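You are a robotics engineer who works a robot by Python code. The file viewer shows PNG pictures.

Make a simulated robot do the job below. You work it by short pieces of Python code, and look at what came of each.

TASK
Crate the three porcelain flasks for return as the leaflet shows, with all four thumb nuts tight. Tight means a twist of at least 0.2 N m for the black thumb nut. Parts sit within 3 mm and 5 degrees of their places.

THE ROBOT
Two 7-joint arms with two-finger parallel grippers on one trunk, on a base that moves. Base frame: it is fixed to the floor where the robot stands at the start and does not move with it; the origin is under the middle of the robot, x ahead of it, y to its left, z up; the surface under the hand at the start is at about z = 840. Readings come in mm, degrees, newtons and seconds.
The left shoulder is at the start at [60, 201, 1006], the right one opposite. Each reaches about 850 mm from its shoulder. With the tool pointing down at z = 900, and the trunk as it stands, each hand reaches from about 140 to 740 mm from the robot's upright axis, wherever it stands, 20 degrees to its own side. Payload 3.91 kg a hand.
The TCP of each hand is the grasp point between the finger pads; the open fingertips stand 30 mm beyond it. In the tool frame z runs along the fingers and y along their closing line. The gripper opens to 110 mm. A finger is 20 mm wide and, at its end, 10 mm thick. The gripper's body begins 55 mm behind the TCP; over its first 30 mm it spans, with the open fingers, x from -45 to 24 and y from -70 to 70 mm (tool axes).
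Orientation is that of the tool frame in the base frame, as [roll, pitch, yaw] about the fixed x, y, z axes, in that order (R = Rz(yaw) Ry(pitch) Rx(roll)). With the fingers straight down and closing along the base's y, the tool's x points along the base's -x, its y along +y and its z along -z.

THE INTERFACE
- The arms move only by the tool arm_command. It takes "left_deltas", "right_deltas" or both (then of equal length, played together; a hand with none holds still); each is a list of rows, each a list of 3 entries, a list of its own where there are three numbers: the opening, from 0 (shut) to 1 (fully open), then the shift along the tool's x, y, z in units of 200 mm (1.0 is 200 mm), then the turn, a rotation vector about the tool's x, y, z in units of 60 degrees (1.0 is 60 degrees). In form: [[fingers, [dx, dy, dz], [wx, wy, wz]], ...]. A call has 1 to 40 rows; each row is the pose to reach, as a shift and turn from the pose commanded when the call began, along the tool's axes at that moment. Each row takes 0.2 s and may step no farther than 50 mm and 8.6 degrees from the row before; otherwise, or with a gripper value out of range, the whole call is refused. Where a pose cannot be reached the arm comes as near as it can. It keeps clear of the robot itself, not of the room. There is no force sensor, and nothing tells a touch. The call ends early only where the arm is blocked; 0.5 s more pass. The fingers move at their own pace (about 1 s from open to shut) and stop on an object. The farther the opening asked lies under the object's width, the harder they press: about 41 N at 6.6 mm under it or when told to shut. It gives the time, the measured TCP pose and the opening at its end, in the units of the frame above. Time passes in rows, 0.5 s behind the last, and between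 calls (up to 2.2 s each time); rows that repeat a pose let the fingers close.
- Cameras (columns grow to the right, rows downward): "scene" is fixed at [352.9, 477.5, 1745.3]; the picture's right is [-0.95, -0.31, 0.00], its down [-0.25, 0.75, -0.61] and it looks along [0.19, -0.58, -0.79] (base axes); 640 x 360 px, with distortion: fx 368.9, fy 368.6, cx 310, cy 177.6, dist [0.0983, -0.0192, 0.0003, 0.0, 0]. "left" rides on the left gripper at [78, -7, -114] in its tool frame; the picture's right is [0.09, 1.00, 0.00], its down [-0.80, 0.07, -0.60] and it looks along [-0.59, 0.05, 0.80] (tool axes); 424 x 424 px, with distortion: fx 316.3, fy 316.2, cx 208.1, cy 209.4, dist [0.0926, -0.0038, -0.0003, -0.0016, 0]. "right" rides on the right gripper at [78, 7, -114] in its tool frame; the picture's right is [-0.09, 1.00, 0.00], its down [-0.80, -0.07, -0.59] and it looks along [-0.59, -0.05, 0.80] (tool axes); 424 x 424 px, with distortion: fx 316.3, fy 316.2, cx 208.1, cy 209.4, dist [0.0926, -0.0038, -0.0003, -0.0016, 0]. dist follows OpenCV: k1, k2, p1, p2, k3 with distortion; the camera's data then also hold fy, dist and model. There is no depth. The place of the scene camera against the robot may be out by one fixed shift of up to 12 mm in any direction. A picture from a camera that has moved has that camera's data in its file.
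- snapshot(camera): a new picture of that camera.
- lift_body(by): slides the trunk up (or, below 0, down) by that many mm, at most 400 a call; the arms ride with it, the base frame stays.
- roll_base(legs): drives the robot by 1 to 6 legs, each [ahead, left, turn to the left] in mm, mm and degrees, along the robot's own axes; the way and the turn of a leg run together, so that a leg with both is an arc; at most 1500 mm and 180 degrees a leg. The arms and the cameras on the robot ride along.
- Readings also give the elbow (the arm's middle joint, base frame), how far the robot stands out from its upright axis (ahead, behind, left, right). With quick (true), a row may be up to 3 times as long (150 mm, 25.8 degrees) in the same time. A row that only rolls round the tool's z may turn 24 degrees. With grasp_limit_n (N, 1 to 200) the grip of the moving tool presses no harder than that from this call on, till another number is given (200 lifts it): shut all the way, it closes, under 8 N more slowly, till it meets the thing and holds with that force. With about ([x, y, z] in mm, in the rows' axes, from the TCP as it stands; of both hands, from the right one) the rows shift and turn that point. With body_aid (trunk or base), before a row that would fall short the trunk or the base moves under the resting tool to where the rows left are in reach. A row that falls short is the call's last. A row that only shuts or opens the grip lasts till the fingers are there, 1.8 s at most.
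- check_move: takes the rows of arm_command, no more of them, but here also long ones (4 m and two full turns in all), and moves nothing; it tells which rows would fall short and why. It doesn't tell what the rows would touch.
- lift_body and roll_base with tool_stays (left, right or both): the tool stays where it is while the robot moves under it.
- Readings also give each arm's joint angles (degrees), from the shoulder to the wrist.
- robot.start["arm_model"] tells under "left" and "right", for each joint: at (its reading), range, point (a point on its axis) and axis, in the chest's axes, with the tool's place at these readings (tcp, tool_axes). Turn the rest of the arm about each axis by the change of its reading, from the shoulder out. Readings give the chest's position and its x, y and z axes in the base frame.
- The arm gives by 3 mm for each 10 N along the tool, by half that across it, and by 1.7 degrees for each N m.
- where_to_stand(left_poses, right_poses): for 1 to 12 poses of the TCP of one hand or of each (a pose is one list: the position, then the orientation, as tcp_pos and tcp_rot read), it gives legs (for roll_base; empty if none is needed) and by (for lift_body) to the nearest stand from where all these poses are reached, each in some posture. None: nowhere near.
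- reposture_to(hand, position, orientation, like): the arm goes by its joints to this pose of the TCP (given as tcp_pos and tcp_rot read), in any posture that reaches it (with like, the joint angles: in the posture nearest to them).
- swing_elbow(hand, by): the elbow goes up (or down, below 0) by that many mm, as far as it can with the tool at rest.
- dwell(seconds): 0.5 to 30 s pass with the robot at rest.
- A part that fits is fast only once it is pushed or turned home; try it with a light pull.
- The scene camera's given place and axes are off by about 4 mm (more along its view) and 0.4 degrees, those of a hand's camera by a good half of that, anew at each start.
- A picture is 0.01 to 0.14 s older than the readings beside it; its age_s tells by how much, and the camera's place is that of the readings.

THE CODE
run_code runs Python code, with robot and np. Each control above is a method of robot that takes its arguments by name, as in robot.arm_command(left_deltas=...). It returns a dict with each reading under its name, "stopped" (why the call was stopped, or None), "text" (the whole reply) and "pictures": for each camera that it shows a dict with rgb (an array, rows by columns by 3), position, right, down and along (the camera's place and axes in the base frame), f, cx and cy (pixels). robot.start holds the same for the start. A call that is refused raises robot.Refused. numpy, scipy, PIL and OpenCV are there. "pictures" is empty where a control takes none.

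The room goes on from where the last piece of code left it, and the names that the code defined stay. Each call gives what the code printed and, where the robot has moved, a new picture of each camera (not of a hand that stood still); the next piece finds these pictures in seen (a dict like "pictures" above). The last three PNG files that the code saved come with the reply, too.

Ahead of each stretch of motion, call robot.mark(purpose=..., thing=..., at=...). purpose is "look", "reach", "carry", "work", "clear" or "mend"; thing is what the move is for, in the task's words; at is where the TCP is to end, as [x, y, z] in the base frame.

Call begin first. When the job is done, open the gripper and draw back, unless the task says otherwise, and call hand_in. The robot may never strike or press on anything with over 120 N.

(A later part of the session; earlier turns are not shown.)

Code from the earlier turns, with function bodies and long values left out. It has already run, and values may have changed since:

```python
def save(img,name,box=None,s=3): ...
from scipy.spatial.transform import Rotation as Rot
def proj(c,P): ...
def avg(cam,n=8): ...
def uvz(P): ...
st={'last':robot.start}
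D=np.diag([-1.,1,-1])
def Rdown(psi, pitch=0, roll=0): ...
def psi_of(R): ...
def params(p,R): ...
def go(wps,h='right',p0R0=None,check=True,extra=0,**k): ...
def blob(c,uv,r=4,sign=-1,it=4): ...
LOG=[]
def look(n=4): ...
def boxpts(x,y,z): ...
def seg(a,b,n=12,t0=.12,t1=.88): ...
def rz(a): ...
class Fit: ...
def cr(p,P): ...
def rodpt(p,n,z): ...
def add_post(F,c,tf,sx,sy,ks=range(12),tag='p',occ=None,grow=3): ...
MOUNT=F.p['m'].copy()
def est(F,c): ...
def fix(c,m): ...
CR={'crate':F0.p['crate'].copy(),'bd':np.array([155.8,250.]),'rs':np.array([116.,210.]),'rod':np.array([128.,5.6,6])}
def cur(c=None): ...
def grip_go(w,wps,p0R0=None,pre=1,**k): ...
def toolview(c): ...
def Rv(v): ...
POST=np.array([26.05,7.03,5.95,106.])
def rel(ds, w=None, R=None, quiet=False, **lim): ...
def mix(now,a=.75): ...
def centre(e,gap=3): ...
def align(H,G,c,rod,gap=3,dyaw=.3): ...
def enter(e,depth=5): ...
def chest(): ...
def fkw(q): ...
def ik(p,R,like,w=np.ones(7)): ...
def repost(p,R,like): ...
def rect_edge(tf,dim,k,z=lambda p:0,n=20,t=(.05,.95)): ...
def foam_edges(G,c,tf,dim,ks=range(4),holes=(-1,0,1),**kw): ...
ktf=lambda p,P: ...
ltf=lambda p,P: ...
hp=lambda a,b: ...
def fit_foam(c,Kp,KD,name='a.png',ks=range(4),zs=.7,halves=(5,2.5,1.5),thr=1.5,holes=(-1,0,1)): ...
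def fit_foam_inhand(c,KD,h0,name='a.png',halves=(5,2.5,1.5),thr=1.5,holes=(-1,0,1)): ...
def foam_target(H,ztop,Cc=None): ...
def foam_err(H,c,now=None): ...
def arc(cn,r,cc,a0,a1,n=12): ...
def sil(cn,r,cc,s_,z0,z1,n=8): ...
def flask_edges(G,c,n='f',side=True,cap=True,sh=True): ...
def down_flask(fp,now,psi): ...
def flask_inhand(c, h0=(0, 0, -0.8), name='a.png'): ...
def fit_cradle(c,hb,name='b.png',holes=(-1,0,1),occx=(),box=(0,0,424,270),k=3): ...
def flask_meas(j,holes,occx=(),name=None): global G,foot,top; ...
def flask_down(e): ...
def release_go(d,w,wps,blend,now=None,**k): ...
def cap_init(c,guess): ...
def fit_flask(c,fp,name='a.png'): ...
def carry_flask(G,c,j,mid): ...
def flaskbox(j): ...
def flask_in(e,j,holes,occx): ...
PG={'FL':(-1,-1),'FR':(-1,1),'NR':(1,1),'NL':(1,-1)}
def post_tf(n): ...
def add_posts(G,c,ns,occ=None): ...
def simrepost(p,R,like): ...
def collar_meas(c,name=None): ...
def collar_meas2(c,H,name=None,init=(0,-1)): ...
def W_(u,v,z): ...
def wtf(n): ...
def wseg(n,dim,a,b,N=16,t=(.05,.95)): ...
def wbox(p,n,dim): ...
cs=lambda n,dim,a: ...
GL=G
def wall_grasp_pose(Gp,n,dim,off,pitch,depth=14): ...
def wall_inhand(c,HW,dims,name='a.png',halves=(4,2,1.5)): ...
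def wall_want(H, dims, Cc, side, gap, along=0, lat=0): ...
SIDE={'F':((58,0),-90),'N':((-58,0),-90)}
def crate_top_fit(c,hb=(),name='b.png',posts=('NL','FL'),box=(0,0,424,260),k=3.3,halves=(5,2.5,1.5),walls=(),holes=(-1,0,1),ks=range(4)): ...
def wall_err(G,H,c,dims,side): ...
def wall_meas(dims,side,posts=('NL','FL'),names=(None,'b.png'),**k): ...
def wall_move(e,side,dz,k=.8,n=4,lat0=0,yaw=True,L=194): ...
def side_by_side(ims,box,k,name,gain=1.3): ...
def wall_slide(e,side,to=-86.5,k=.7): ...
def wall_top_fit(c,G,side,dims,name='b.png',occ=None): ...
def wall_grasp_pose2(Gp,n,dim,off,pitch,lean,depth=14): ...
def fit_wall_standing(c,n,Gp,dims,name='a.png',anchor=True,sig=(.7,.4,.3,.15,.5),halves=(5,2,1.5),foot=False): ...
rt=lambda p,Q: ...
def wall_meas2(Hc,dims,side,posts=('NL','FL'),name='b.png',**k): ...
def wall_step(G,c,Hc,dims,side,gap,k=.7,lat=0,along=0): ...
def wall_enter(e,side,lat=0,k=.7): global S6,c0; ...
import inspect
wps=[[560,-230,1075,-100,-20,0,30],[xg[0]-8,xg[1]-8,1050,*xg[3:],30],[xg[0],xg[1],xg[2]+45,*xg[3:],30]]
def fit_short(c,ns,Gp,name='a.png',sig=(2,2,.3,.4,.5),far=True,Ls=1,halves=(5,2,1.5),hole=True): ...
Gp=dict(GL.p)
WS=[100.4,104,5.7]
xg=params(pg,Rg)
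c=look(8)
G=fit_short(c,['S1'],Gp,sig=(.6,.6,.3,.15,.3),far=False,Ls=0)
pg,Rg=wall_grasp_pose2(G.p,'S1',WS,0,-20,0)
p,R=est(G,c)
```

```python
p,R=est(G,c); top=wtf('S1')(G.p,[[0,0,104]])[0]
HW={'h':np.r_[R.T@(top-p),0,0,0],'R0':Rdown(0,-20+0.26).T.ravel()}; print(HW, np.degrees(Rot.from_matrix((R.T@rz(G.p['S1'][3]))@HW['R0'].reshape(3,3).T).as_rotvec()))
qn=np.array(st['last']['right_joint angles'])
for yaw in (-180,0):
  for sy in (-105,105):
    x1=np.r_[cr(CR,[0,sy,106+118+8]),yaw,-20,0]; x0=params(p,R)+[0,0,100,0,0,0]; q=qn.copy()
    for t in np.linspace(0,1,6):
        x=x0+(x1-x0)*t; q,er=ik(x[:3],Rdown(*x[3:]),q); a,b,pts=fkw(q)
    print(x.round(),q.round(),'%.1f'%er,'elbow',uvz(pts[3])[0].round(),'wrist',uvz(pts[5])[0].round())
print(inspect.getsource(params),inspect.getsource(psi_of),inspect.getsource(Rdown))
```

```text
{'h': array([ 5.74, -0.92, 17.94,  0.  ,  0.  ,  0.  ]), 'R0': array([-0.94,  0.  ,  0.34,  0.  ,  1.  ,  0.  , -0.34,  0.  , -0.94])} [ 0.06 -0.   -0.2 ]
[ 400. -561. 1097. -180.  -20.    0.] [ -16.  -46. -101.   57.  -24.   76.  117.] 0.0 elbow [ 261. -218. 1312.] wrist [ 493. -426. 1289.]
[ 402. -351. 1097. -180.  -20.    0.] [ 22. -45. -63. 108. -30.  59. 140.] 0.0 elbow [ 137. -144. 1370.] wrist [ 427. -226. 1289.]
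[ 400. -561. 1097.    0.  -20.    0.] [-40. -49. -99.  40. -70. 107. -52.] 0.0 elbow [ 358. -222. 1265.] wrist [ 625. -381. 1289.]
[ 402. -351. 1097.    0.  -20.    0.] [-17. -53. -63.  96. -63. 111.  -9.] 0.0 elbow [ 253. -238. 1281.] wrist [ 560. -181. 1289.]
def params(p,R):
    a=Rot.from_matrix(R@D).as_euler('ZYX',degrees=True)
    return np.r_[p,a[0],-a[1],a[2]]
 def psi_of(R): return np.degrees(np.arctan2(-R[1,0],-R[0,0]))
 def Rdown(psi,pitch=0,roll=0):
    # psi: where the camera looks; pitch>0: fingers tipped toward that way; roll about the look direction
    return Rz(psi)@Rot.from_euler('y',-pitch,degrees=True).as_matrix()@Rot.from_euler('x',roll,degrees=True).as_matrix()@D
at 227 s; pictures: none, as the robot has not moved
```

```python
def params(p,R):
    a=Rot.from_matrix(R@D).as_euler('ZYX',degrees=True)
    return np.r_[p,(a[0]+270)%360-270,-a[1],a[2]]
SIDE['R']=((0,-105),-180); SIDE['L']=((0,105),-180)
class H0: 
    def __init__(s,HW): s.tf=lambda P:np.array(P,float)@HW['R0'].reshape(3,3).T+HW['h'][:3]*[1,0,1]
pw,Rw=wall_want(H0(HW),WS,CR['crate'],SIDE['R'],32); xw=params(pw,Rw); print(xw)
x=params(*est(G,c))
robot.mark(purpose='carry',thing='first short wall',at=[float(a) for a in (xw[:3]-[0,0,118]).round()])
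grip_go(0,[[x[0],x[1],x[2]+25,*x[3:],0],[x[0],x[1],1030,*x[3:],0],[560,-260,1140,-140,-20,0,0],[xw[0]+10,xw[1]+40,1140,*xw[3:],0],[*xw,0]],p0R0=est(G,c),blend=[5,35,120,30],v=38)
c=look(8); save(c['rgb'],'b.png',(0,0,424,260),3)
```

```text
[ 388.71 -561.17 1121.72 -180.49  -19.74    0.  ]
right t 232.2 p [ 387.4 -560.6 1119.3] psi 179.60 z-axis [19.5   0.06] w 4.7 q [-13.9, -47.0, -96.5, 54.4, -26.9, 80.6, 117.8] stopped None chest [56.2, 76.0, 1115.4]
cam-derived [ 386.52 -560.91 1118.84 -180.36  -19.71   -0.29] read [ 387.4 -560.6 1119.3 -180.4  -19.9   -0.2]
at 232 s; pictures: scene, right, b.png
```

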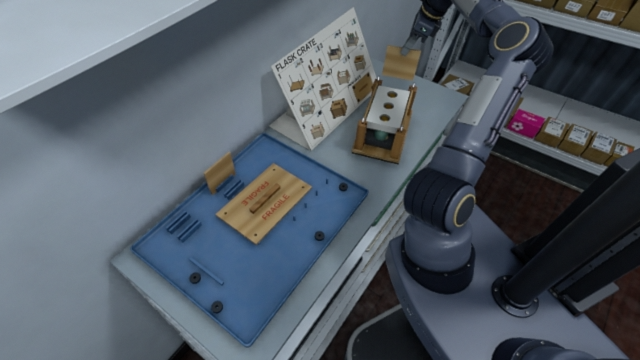

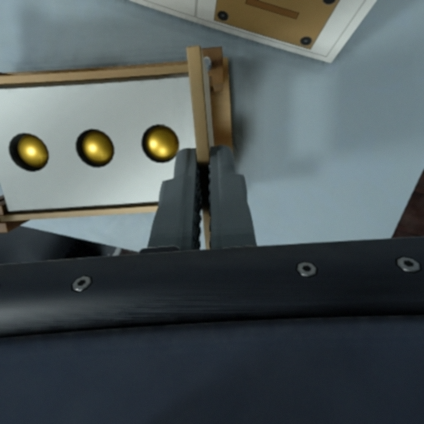

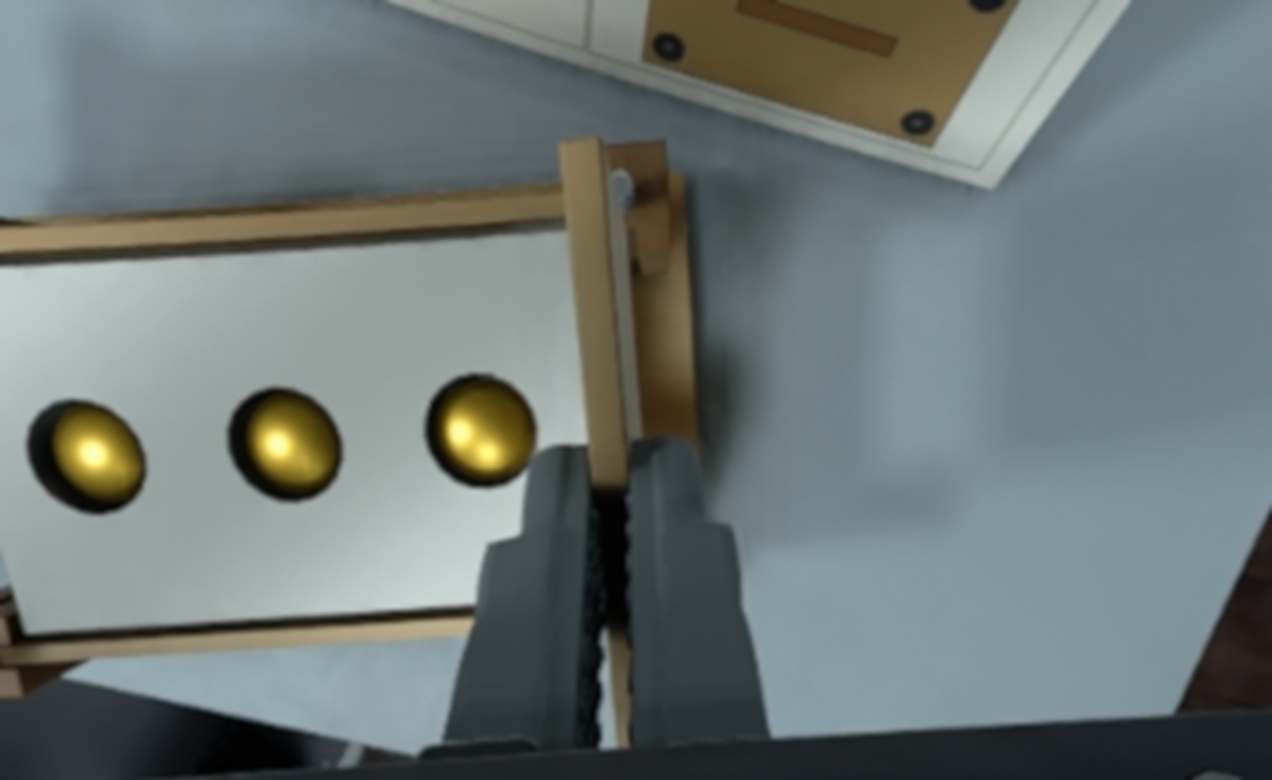

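```python
def short_inhand(c,HW,dims,name='a.png',halves=(4,2,1.5)):
    G=Fit(); t=toolview(c); G.view(t,0,0); G.par('R0',HW['R0'],0); G.par('h0',HW['h'][:3]*[1,0,1],0); G.par('d',[0,0,0,0,0,0],[.5,.5,.5,1.5,.25,1]); G.par('th',[dims[2]],.1)
    tf=lambda p,P:(np.array(P,float)@Rv(p['d'][3:]).T+p['d'][:3])@p['R0'].reshape(3,3).T+p['h0']
    L,Hh=dims[0]/2,dims[1]
    for s_ in (-1,1): G.edge(t,(lambda s_:lambda p,cc:tf(p,seg([-L,s_*p['th'][0]/2,0],[L,s_*p['th'][0]/2,0],60,.02,.98)))(s_),tag='top%d'%s_,grow=2,thr=1.5)
    sy=np.sign((HW['R0'].reshape(3,3).T@np.array([0,1,0]))[1])
    G.edge(t,lambda p,cc:tf(p,seg([-L,sy*p['th'][0]/2,-Hh],[L,sy*p['th'][0]/2,-Hh],50,.02,.98)),tag='foot',grow=2,thr=1.5)
    G.edge(t,lambda p,cc:tf(p,seg([-L,sy*p['th'][0]/2,-Hh],[-L,sy*p['th'][0]/2,0],20,.02,.9)),tag='vert',grow=2,thr=1.5)
    G.edge(t,lambda p,cc:tf(p,seg([-L,-2,0],[-L,2,0],5,0,1)),tag='end',grow=2,thr=1.5)
    G.solve(halves); G.report(edges=True); G.tf=lambda P:tf(G.p,P)
    if name: G.draw(t,name,(160,30,250,170),8,1.2)
    return G
Hc=short_inhand(c,HW,WS,halves=(2.5,1.5,1.2))
hb=[Hc.tf(boxpts((-WS[0]/2,WS[0]/2),(-3,3),(0,-WS[1])))]
G=crate_top_fit(c,hb,'b.png',('FR',)); e,top=wall_err(G,Hc,c,WS,SIDE['R'])
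```

```text
d [ 0.05  0.04  0.2   0.06 -0.02  0.13] +- [0.12 0.09 0.49 0.06 0.23 0.14]
th [5.91] +- [0.07]
0top-1[26]-0.24 0top1[21]0.26 0foot[24]0.01 0vert[15]0.09 0end[5]0.01
crate [ 400.73 -457.17  864.71   -0.48] +- [0.79 0.74 0.37 0.15]
wr [ -0.31  -0.31 103.57   0.04] +- [0.39 0.23 0.28 0.13]
qFR [-0.07  0.82 -0.93] +- [0.42 0.2  1.06]
near foot (along,across,gap) [ 1.93 -2.14 29.6 ] far foot [ 1.93 -1.54 29.68] top mid [ 1.84 -1.47 29.64]
at 232 s; pictures: a.png, b.png
```

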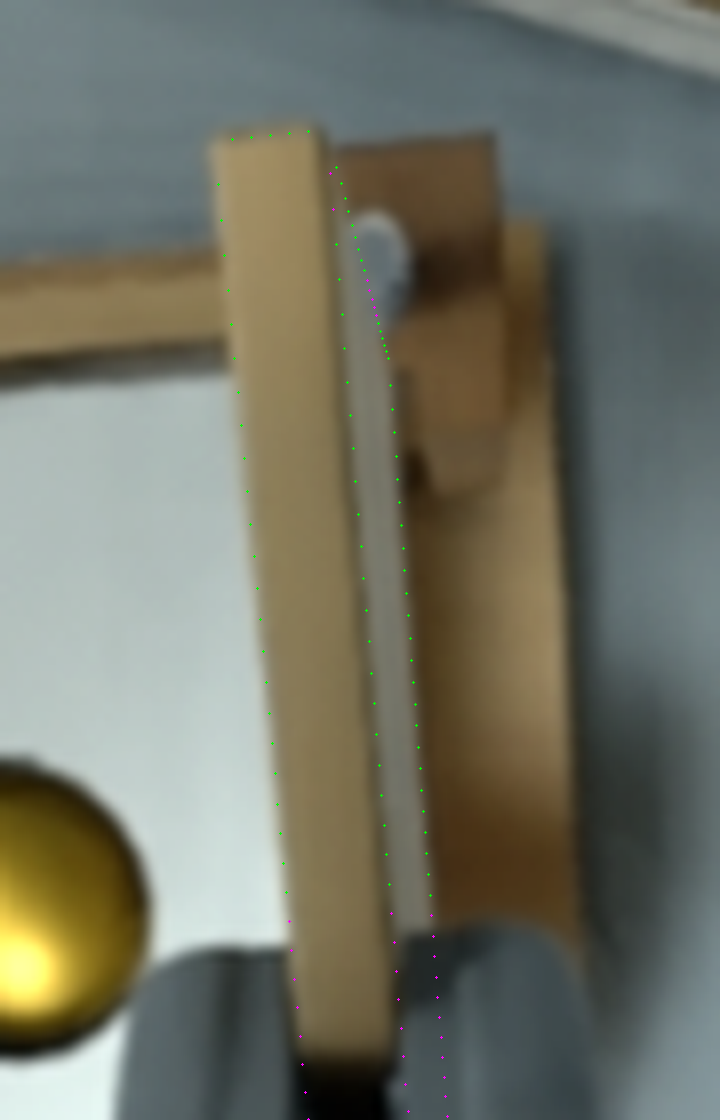

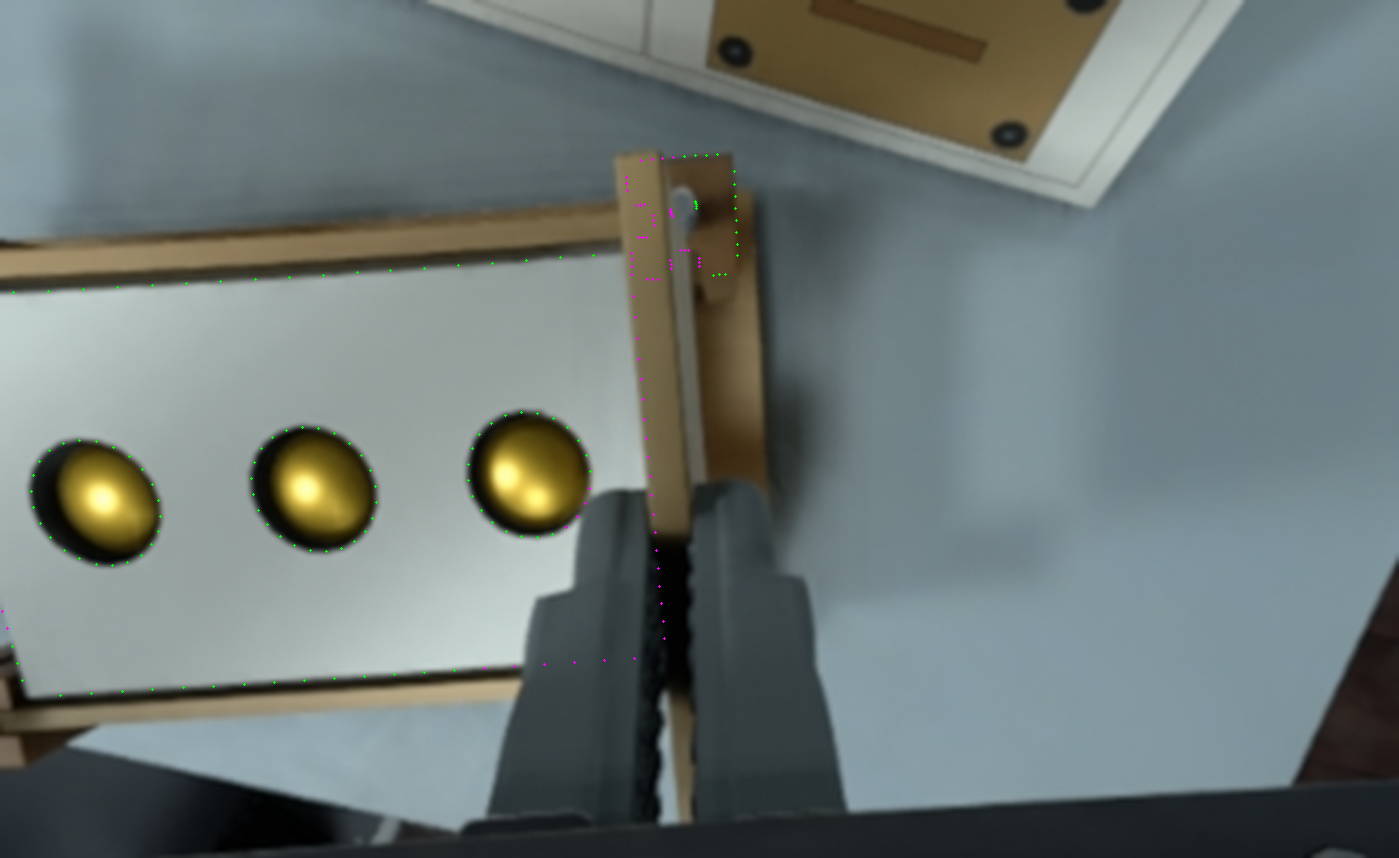

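```python
for i,cc in enumerate(LOG):
    if i<len(LOG)-32: continue
    s=''
    for n in ('NL','FL','FR','NR'):
        u=proj(fix(cc,MOUNT),rodpt(CR,n,106))[0]
        if 10<u[0]<414 and 10<u[1]<240: s+=' %s(%d,%d)'%(n,*u)
    print(i,params(*cc['tcp']).round(),cc['w'],s)
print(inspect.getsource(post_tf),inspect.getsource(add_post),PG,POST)
```

```text
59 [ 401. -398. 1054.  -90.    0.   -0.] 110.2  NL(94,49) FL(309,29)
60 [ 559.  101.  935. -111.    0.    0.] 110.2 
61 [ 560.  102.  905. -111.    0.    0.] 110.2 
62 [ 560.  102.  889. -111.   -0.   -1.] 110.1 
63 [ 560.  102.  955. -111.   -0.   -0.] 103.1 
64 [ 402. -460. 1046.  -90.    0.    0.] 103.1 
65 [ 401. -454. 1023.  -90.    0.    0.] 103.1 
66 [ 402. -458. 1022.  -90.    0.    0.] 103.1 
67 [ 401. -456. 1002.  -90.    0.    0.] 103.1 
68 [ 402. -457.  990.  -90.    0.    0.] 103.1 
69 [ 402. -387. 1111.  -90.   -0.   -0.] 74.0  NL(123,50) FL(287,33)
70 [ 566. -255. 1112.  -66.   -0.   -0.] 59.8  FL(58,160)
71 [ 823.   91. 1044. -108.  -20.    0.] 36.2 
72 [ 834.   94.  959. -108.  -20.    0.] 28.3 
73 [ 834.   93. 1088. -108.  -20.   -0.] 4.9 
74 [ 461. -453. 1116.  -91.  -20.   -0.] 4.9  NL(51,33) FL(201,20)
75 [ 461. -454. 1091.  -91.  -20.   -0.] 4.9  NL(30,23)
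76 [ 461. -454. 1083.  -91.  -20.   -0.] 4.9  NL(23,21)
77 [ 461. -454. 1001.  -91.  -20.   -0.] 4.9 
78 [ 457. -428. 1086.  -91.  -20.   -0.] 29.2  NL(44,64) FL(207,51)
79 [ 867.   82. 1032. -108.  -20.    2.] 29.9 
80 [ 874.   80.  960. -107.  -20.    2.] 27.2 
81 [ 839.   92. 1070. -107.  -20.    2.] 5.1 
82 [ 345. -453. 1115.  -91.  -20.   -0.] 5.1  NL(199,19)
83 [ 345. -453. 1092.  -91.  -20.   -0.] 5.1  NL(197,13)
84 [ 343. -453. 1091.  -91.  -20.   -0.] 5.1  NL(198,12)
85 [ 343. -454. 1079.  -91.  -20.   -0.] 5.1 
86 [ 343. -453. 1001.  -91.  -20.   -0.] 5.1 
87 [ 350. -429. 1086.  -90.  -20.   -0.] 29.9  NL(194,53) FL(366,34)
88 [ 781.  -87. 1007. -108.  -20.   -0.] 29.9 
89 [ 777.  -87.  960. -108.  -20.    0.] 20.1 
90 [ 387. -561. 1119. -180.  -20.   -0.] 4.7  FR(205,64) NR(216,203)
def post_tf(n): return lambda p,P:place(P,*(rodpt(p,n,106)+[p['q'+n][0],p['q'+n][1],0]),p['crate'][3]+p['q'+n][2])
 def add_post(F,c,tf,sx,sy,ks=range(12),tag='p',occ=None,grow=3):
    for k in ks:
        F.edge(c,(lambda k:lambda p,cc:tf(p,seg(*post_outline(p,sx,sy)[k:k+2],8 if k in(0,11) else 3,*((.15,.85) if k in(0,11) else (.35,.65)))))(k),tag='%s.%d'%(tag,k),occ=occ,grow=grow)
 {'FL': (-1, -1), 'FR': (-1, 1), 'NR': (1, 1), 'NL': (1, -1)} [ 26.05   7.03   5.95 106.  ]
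at 232 s; pictures: none, as the robot has not moved
```

```python
for i,cc in enumerate(LOG[:60]):
    s=''
    for n in ('NL','FL','FR','NR'):
        u=proj(fix(cc,MOUNT),rodpt(CR,n,106))[0]
        if 10<u[0]<414 and 10<u[1]<240: s+=' %s(%d,%d)'%(n,*u)
    if s: print(i,params(*cc['tcp']).round(),cc['w'],s)
save(c['rgb'],'a.png',(170,160,270,260),9); S=avg('scene',10); save(S['rgb'],'b.png',(360,30,440,120),11)
```

```text
2 [ 463. -358. 1161.  -91.   -0.    0.] 25.5  NL(73,84) FL(201,74)
3 [ 462. -355. 1096.  -91.    1.   -1.] 25.5  NL(52,112) FL(206,99)
4 [ 462. -353. 1096.  -91.    1.   -0.] 25.5  NL(51,111) FL(205,99)
5 [ 461. -354. 1085.  -91.    1.   -0.] 25.5  NL(48,117) FL(207,104)
6 [ 461. -354.  970.  -91.    1.   -0.] 25.5  FL(200,196)
7 [ 463. -352.  966.  -91.    0.   -1.] 25.5  FL(203,204)
9 [ 461. -564. 1104.  -91.   -0.   -0.] 25.1  FR(203,95) NR(52,106)
10 [ 460. -562. 1100.  -91.   -0.   -0.] 25.1  FR(204,102) NR(53,113)
11 [ 456. -561. 1090.  -91.    0.    0.] 25.1  FR(207,106) NR(50,118)
12 [ 459. -561.  971.  -91.   -0.    0.] 25.1  FR(202,200)
13 [ 459. -560.  969.  -91.   -0.    0.] 25.1  FR(204,205)
16 [ 340. -563. 1101.  -90.   -0.    0.] 25.2  FR(371,79) NR(210,96)
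17 [ 344. -561. 1098.  -90.   -0.    0.] 25.2  FR(367,86) NR(206,102)
18 [ 345. -561. 1092.  -90.    0.    0.] 25.1  FR(368,87) NR(203,104)
19 [ 344. -560. 1094.  -90.   -0.    0.] 25.1  FR(366,87) NR(203,103)
20 [ 343. -562. 1095.  -90.   -0.    0.] 25.1  FR(367,86) NR(204,103)
21 [ 342. -562. 1088.  -90.   -0.    0.] 25.1  FR(375,89) NR(208,106)
22 [ 343. -562.  968.  -90.   -0.    0.] 25.1  NR(206,198)
23 [ 344. -562.  964.  -90.   -0.    0.] 25.1  NR(204,206)
26 [ 344. -353. 1106.  -90.   -0.   -0.] 25.3  NL(207,97) FL(364,81)
27 [ 346. -352. 1097.  -90.    0.    0.] 25.3  NL(206,101) FL(367,85)
28 [ 346. -351. 1091.  -90.    0.    0.] 25.3  NL(204,104) FL(369,87)
29 [ 345. -350.  968.  -90.    0.    0.] 25.3  NL(204,203)
30 [ 692.  134. 1010.  -18.   -0.    0.] 109.9  NR(57,194)
54 [ 405. -396.  973.  -90.   -0.   -0.] 45.5  NL(22,104) FL(354,77)
55 [ 405. -396.  973.  -90.   -0.   -0.] 45.5  NL(22,104) FL(354,77)
56 [ 404. -401.  962.  -90.   -0.   -0.] 45.5  FL(375,68)
57 [ 402. -400.  953.  -90.   -0.   -0.] 45.5  FL(403,70)
59 [ 401. -398. 1054.  -90.    0.   -0.] 110.2  NL(94,49) FL(309,29)
at 232 s; pictures: a.png, b.png
```

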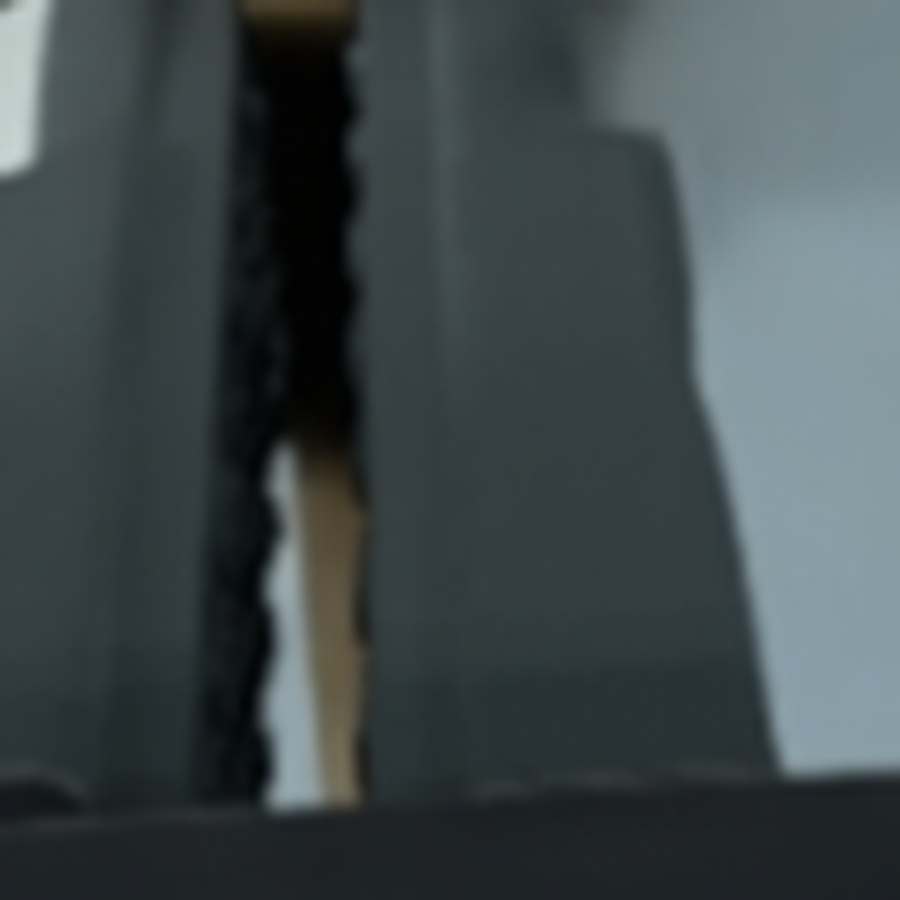

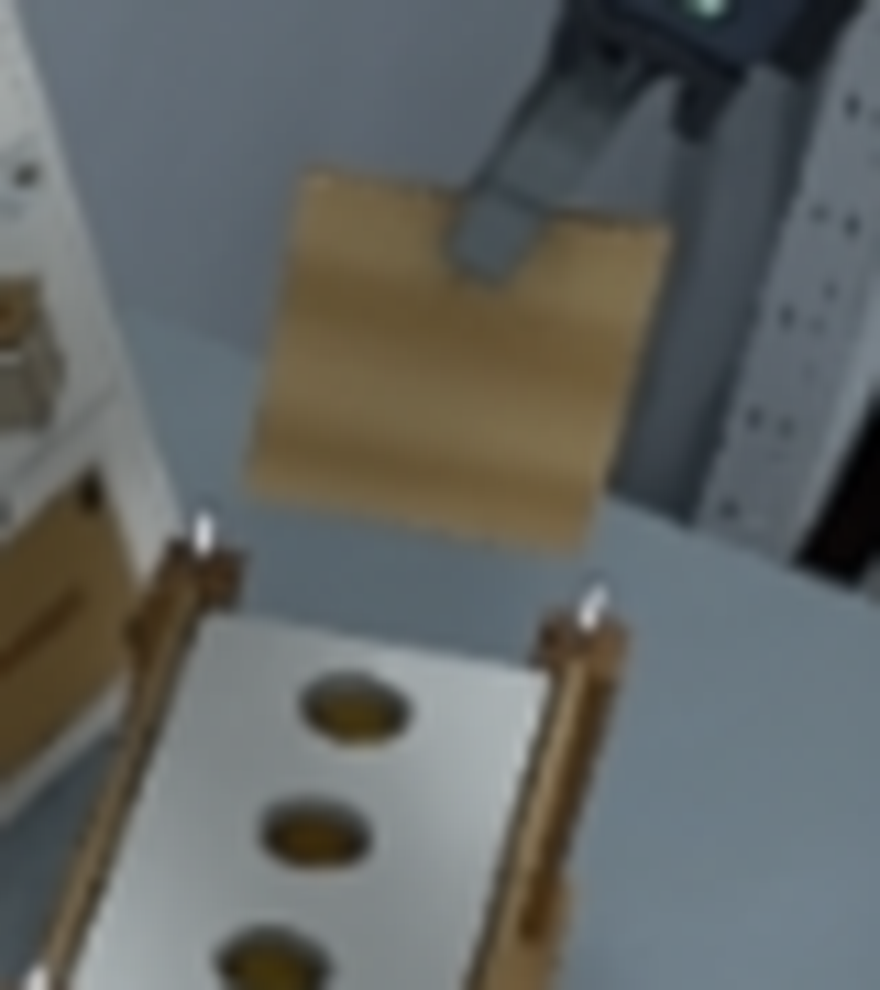

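```python
def wall_rel(e,side,gap,lat=0,along=0,k=.7,fs=(.25,.6,.88,1),dpsi=0):
    Rw=rz(CR['crate'][3]+side[1]); m=e.mean(0); d=-Rw@np.array([m[0]-along,m[1]-lat,0])*k; z=m[2]-gap
    rel([[d[0]*min(1,2.5*f),d[1]*min(1,2.5*f),-z*f,dpsi*min(1,2.5*f)] for f in fs])
def short_meas(side,posts,inhand=True):
    global Hc
    c=look(8)
    if inhand: Hc=short_inhand(c,HW,WS,halves=(2.5,1.5,1.2))
    hb=[Hc.tf(boxpts((-WS[0]/2,WS[0]/2),(-3,3),(0,-WS[1])))]
    G=crate_top_fit(c,hb,'b.png',posts); e,top=wall_err(G,Hc,c,WS,side); return c,G,e
H1=Hc
wall_rel(e,SIDE['R'],6,lat=-.6,k=.65)
c,G,e=short_meas(SIDE['R'],('FR',))
```

```text
right t 234.2 p [ 390.5 -562.1 1094.8] psi 179.40 z-axis [19.41 -0.1 ] w 4.7 q [-14.2, -48.3, -97.5, 57.1, -27.6, 77.2, 118.2] stopped None chest [56.3, 75.9, 1115.4]
cam-derived [ 389.18 -561.35 1094.58 -180.64  -19.8    -0.28] read [ 390.5 -562.1 1094.8 -180.6  -19.8   -0.1]
d [ 0.03  0.07  0.2   0.11 -0.02  0.29] +- [0.11 0.1  0.49 0.06 0.22 0.16]
th [5.91] +- [0.07]
0top-1[22]-0.26 0top1[18]0.32 0foot[24]0.01 0vert[15]0.08 0end[5]-0.03
crate [ 401.29 -456.8   864.63   -0.47] +- [0.79 0.79 0.37 0.15]
wr [ -0.06  -0.84 103.47   0.01] +- [0.39 0.39 0.28 0.13]
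qFR [-0.16  0.13  0.31] +- [0.41 0.4  0.82]
near foot (along,across,gap) [-0.21 -0.97  5.85] far foot [-0.22 -0.6   5.77] top mid [-0.13 -0.5   5.81]
at 234 s; pictures: scene, right, a.png, b.png
```

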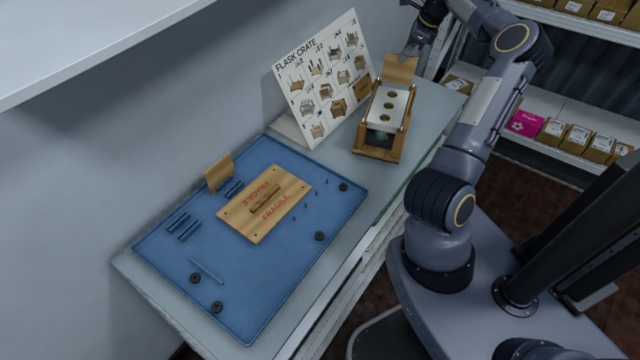

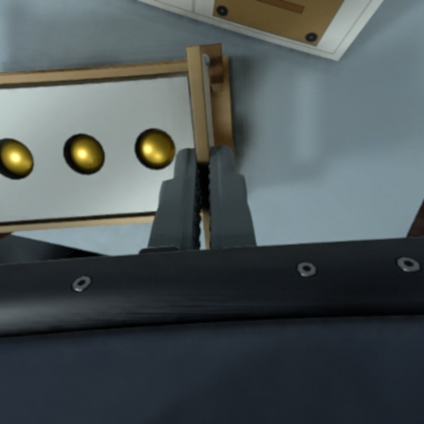

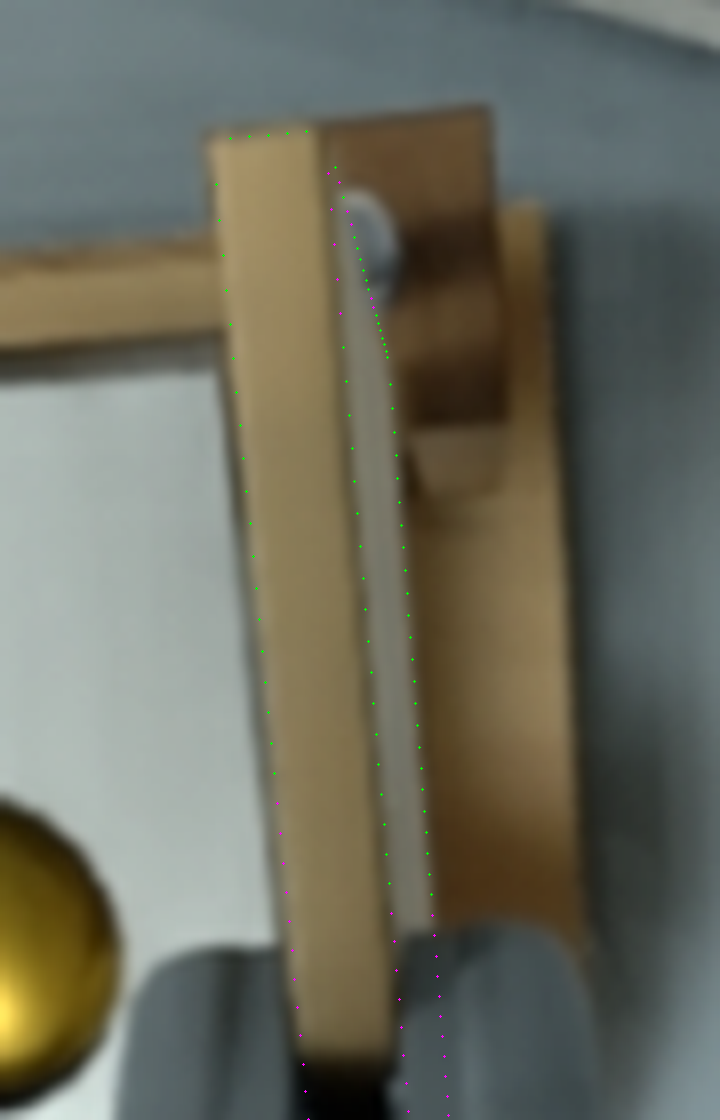

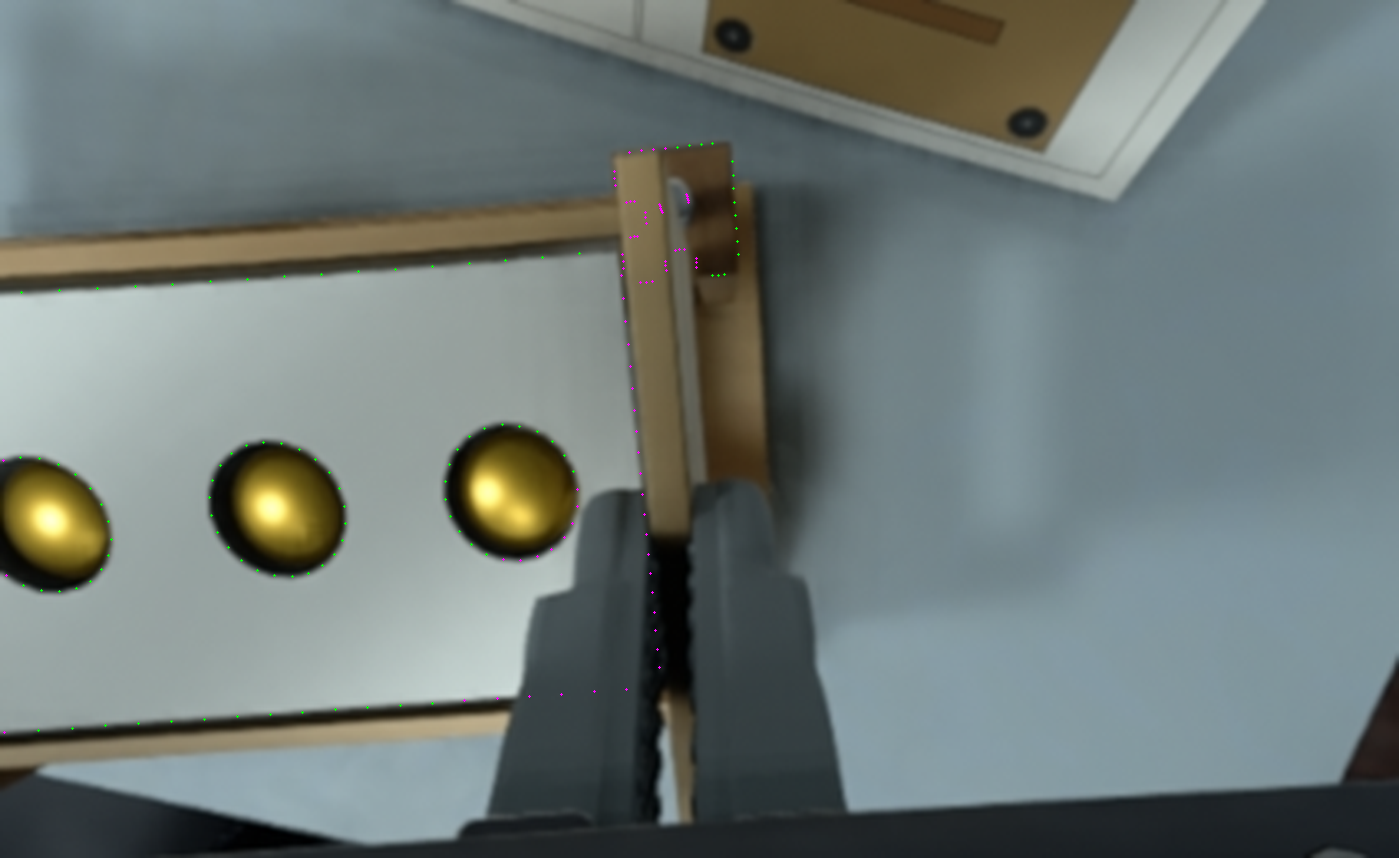

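```python
wall_rel(e,SIDE['R'],2.2,lat=0,k=1.0,fs=(.4,.8,1))
c,G,e=short_meas(SIDE['R'],('FR',),inhand=False)
print('near foot relative to groove',e[0,1]+G.p['qFR'][1]-10*np.radians(G.p['qFR'][2]))
```

```text
right t 234.9 p [ 391.8 -562.4 1093.1] psi 179.40 z-axis [19.41 -0.  ] w 4.7 q [-14.5, -48.5, -97.7, 57.1, -27.7, 77.0, 118.2] stopped None chest [56.3, 75.8, 1115.4]
cam-derived [ 389.37 -560.63 1092.97 -180.58  -19.67   -0.36] read [ 391.8 -562.4 1093.1 -180.6  -19.8   -0.2]
crate [ 400.42 -456.07  864.69   -0.41] +- [0.79 0.75 0.37 0.15]
wr [ -0.19  -0.51 103.54   0.04] +- [0.39 0.29 0.28 0.13]
qFR [-0.25  0.52  0.55] +- [0.42 0.27 0.87]
near foot (along,across,gap) [-1.19 -0.89  3.81] far foot [-1.19 -0.47  3.94] top mid [-1.32 -0.29  3.87]
near foot relative to groove -0.4622062130144597
at 235 s; pictures: scene, b.png
```

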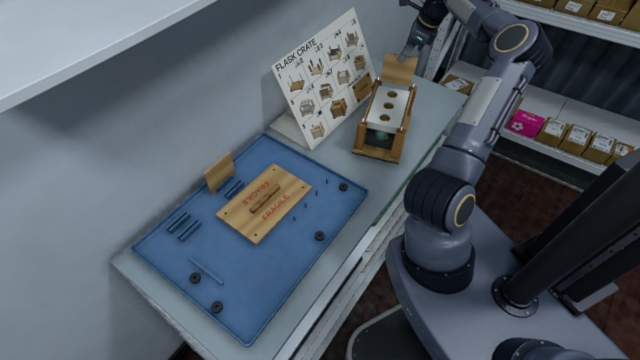

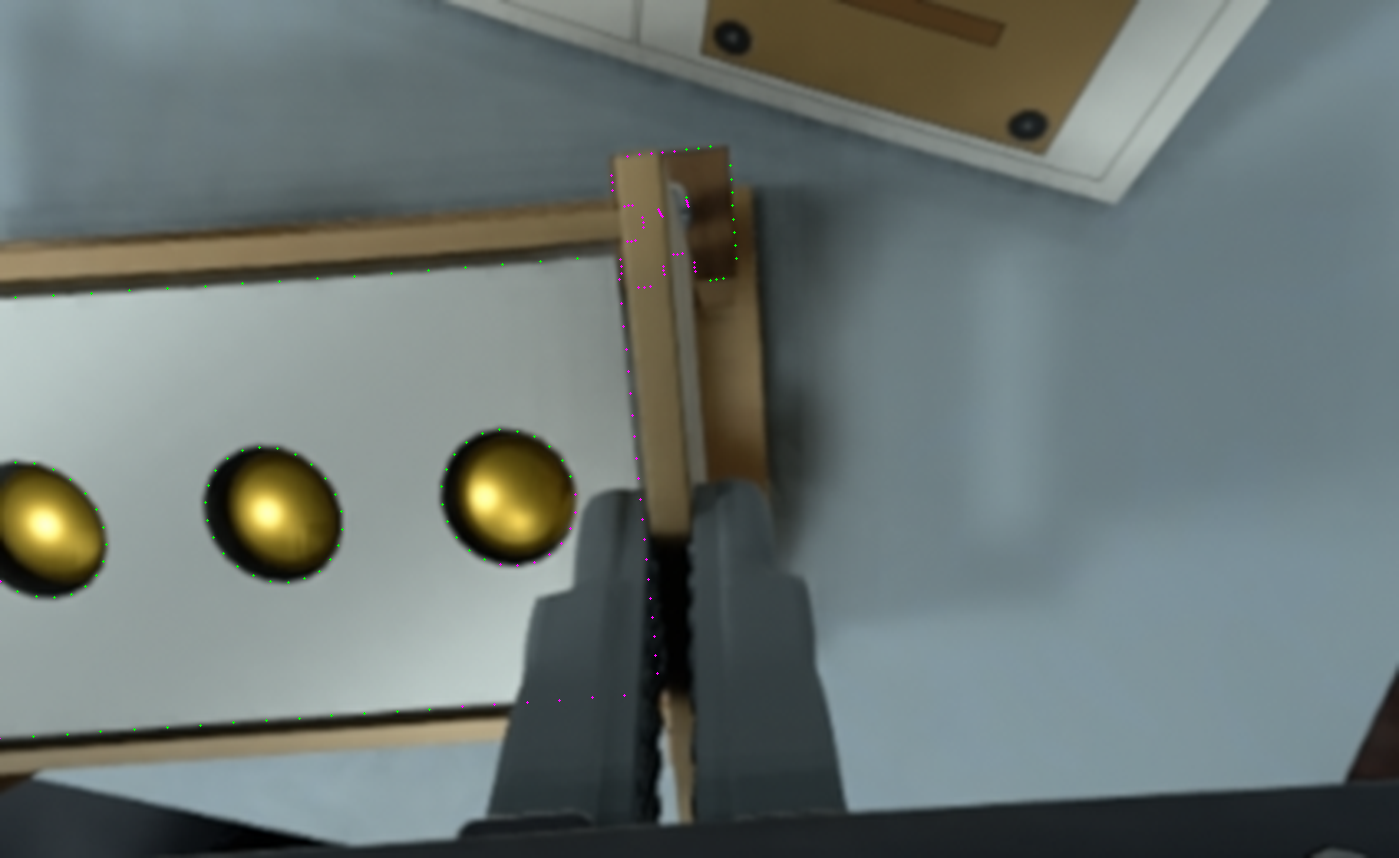

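```python
Rw=rz(CR['crate'][3]-180); d=Rw@np.array([.85,.42,0]); c0=c
rel([[d[0],d[1],-9*f] for f in (.06,.2,.36,.54,.75,1)])
c,G,e=short_meas(SIDE['R'],('FR',))
print('near foot relative to groove',e[0,1]+G.p['qFR'][1]-10*np.radians(G.p['qFR'][2]))
```

```text
right t 236.5 p [ 389.7 -563.1 1083.4] psi 179.30 z-axis [19.41 -0.04] w 4.7 q [-14.7, -49.2, -98.2, 57.8, -28.1, 75.8, 118.2] stopped None chest [56.2, 75.9, 1115.4]
cam-derived [ 389.23 -562.55 1083.99 -180.64  -19.78   -0.28] read [ 389.7 -563.1 1083.4 -180.7  -19.8   -0.2]
d [-0.09 -0.18  0.1   0.3   0.07  0.29] +- [0.11 0.1  0.49 0.08 0.22 0.13]
th [5.78] +- [0.09]
0top-1[27]-0.09 0top1[20]0.97 0foot[24]-0.05 0vert[16]-0.10 0end[5]0.01
crate [ 401.   -456.48  864.79   -0.38] +- [0.79 0.78 0.36 0.15]
wr [ -0.33  -0.74 103.48  -0.  ] +- [0.39 0.38 0.28 0.13]
qFR [ 0.17  0.02 -0.39] +- [0.41 0.39 0.55]
near foot (along,across,gap) [-0.74  0.78 -5.58] far foot [-0.74  1.01 -5.79] top mid [-0.53  0.85 -5.69]
near foot relative to groove 0.8672473522479281
at 237 s; pictures: scene, right, a.png, b.png
```

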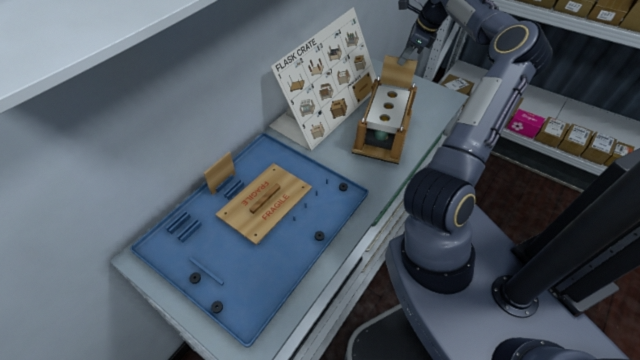

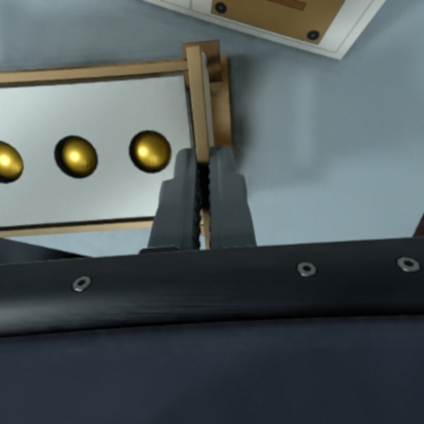

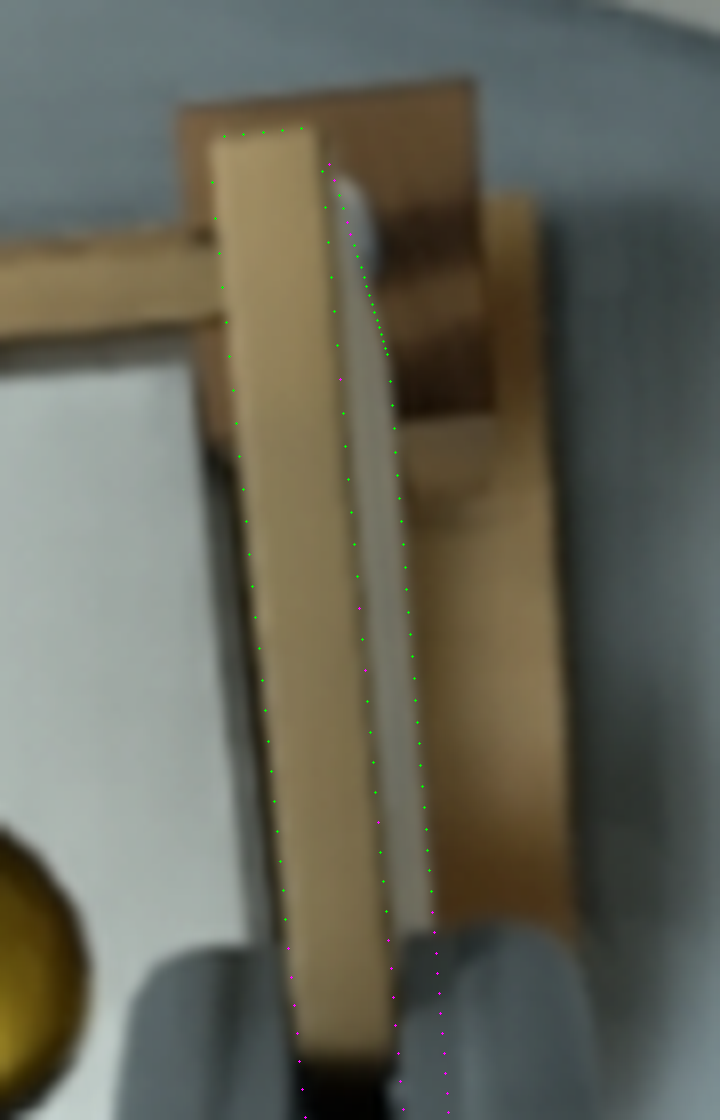

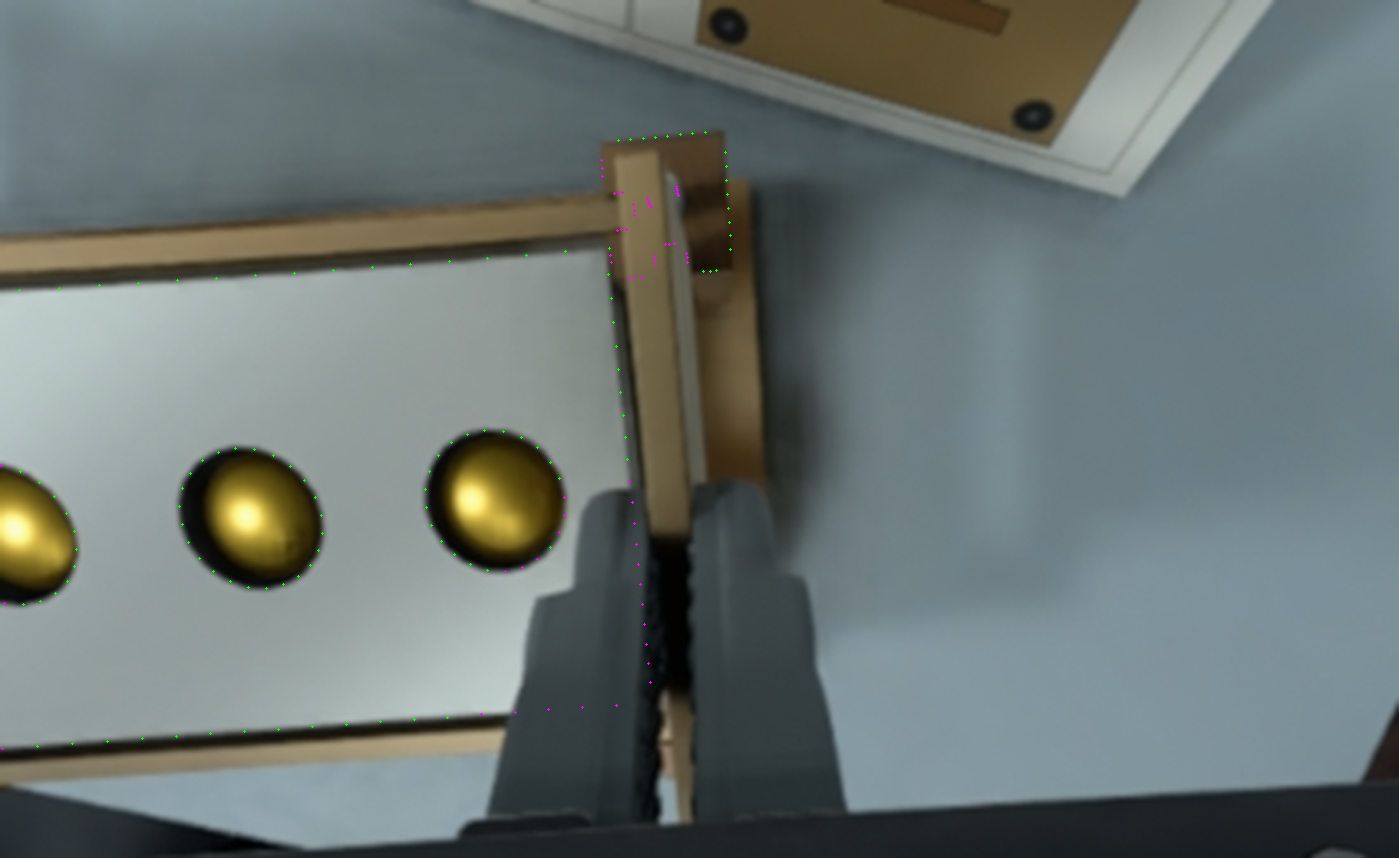

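```python
wall_slide(e,SIDE['R'],to=-86.5,k=.7)
c=look(6); Hd=short_inhand(c,HW,WS,halves=(2.5,1.5,1.2),name=None); save(c['rgb'],'a.png',(0,0,424,260),3)
```

```text
right t 238.7 p [ 391.2 -563.5 1002.1] psi 179.40 z-axis [19.41 -0.  ] w 4.7 q [-16.7, -54.8, -102.3, 63.7, -31.2, 66.0, 117.9] stopped None chest [56.2, 75.8, 1115.4]
cam-derived [ 389.35 -562.46 1003.23 -180.62  -19.71   -0.23] read [ 391.2 -563.5 1002.1 -180.6  -19.8   -0.2]
d [-0.1  -0.52 -0.    0.45 -0.03  0.08] +- [0.11 0.09 0.49 0.07 0.24 0.14]
th [5.64] +- [0.07]
0top-1[27]0.08 0top1[24]-0.10 0foot[23]0.03 0vert[9]0.05 0end[5]-0.03
at 239 s; pictures: scene, right, a.png
```

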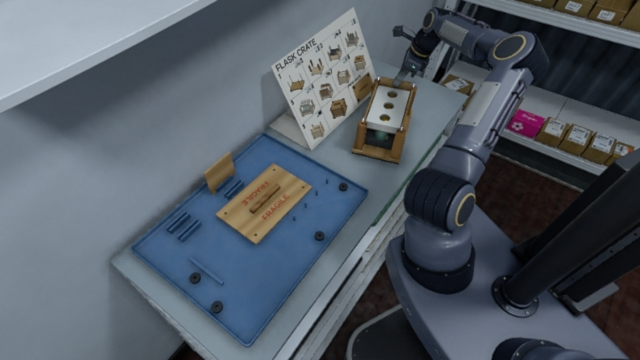

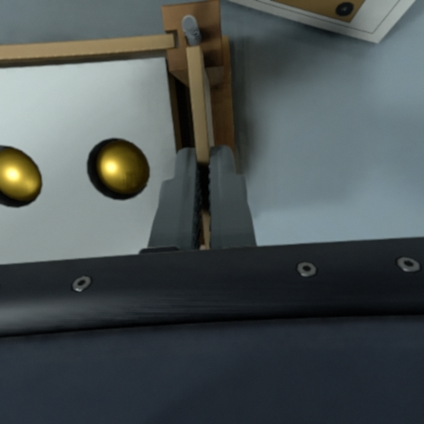

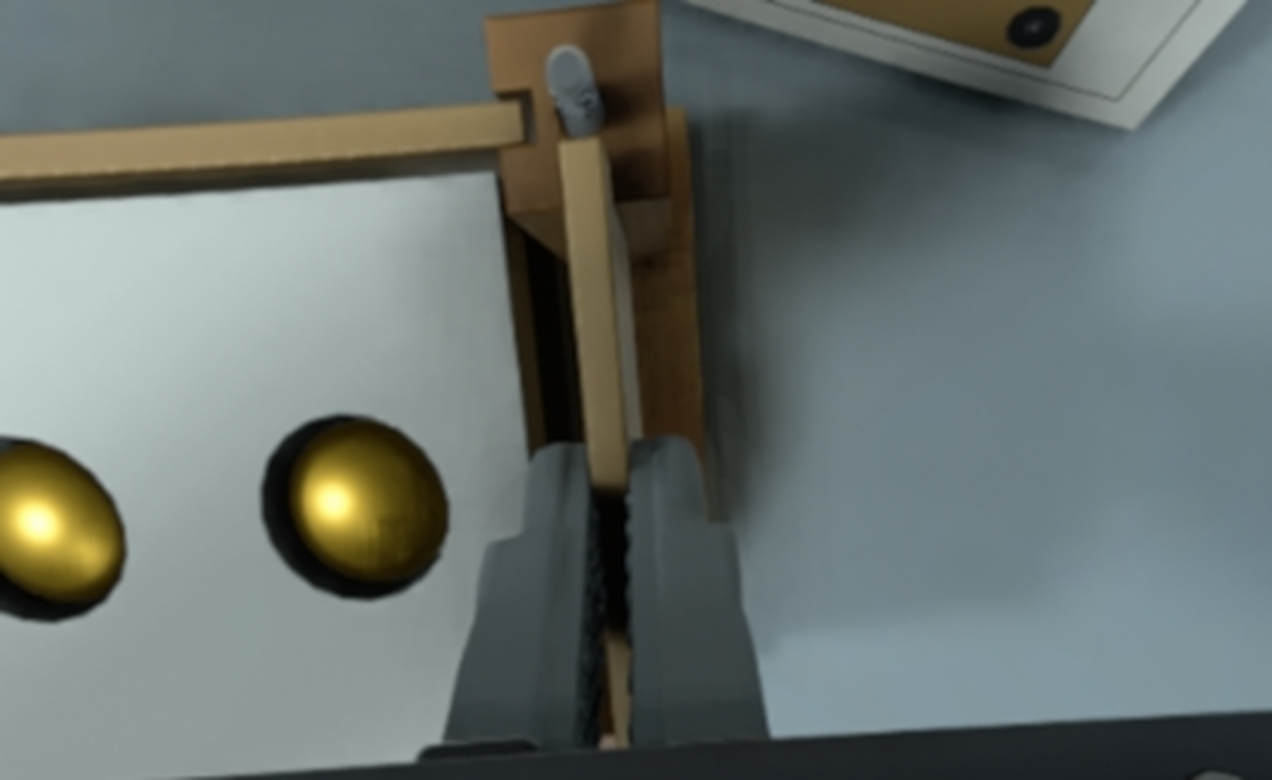

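```python
robot.mark(purpose='clear',thing='first short wall',at=[398,-456,1090])
x=params(*cur())
release_go([0,0,0],22,[[0,0,1045],[398,-456,1090,-168,-20,0,30]],[22],v=34)
c=look(8); save(c['rgb'],'a.png',(0,0,424,260),3)
G=crate_top_fit(c,(),'b.png',('NL','FL','FR','NR'))
```

```text
right t 241.7 p [ 397.4 -457.2 1091.6] psi -168.00 z-axis [19.08  4.05] w 29.7 q [2.5, -44.1, -85.2, 83.1, -24.5, 69.1, 114.0] stopped None chest [55.5, 75.8, 1116.5]
cam-derived [ 395.87 -456.03 1091.65 -168.15  -19.94    0.12] read [ 397.4 -457.2 1091.6 -168.   -19.9    0. ]
crate [ 401.01 -456.62  864.88   -0.64] +- [0.73 0.73 0.36 0.06]
wr [ -0.47  -0.82 103.16   0.05] +- [0.1  0.16 0.25 0.07]
qNL [-0.78  0.16 -2.76] +- [0.15 0.2  0.41]
qFL [-0.2   0.53  0.58] +- [0.12 0.2  0.31]
qFR [ 0.09 -0.38  0.65] +- [0.12 0.2  0.36]
qNR [ 0.98 -0.43  6.14] +- [0.18 0.25 0.85]
at 242 s; pictures: scene, right, a.png, b.png
```

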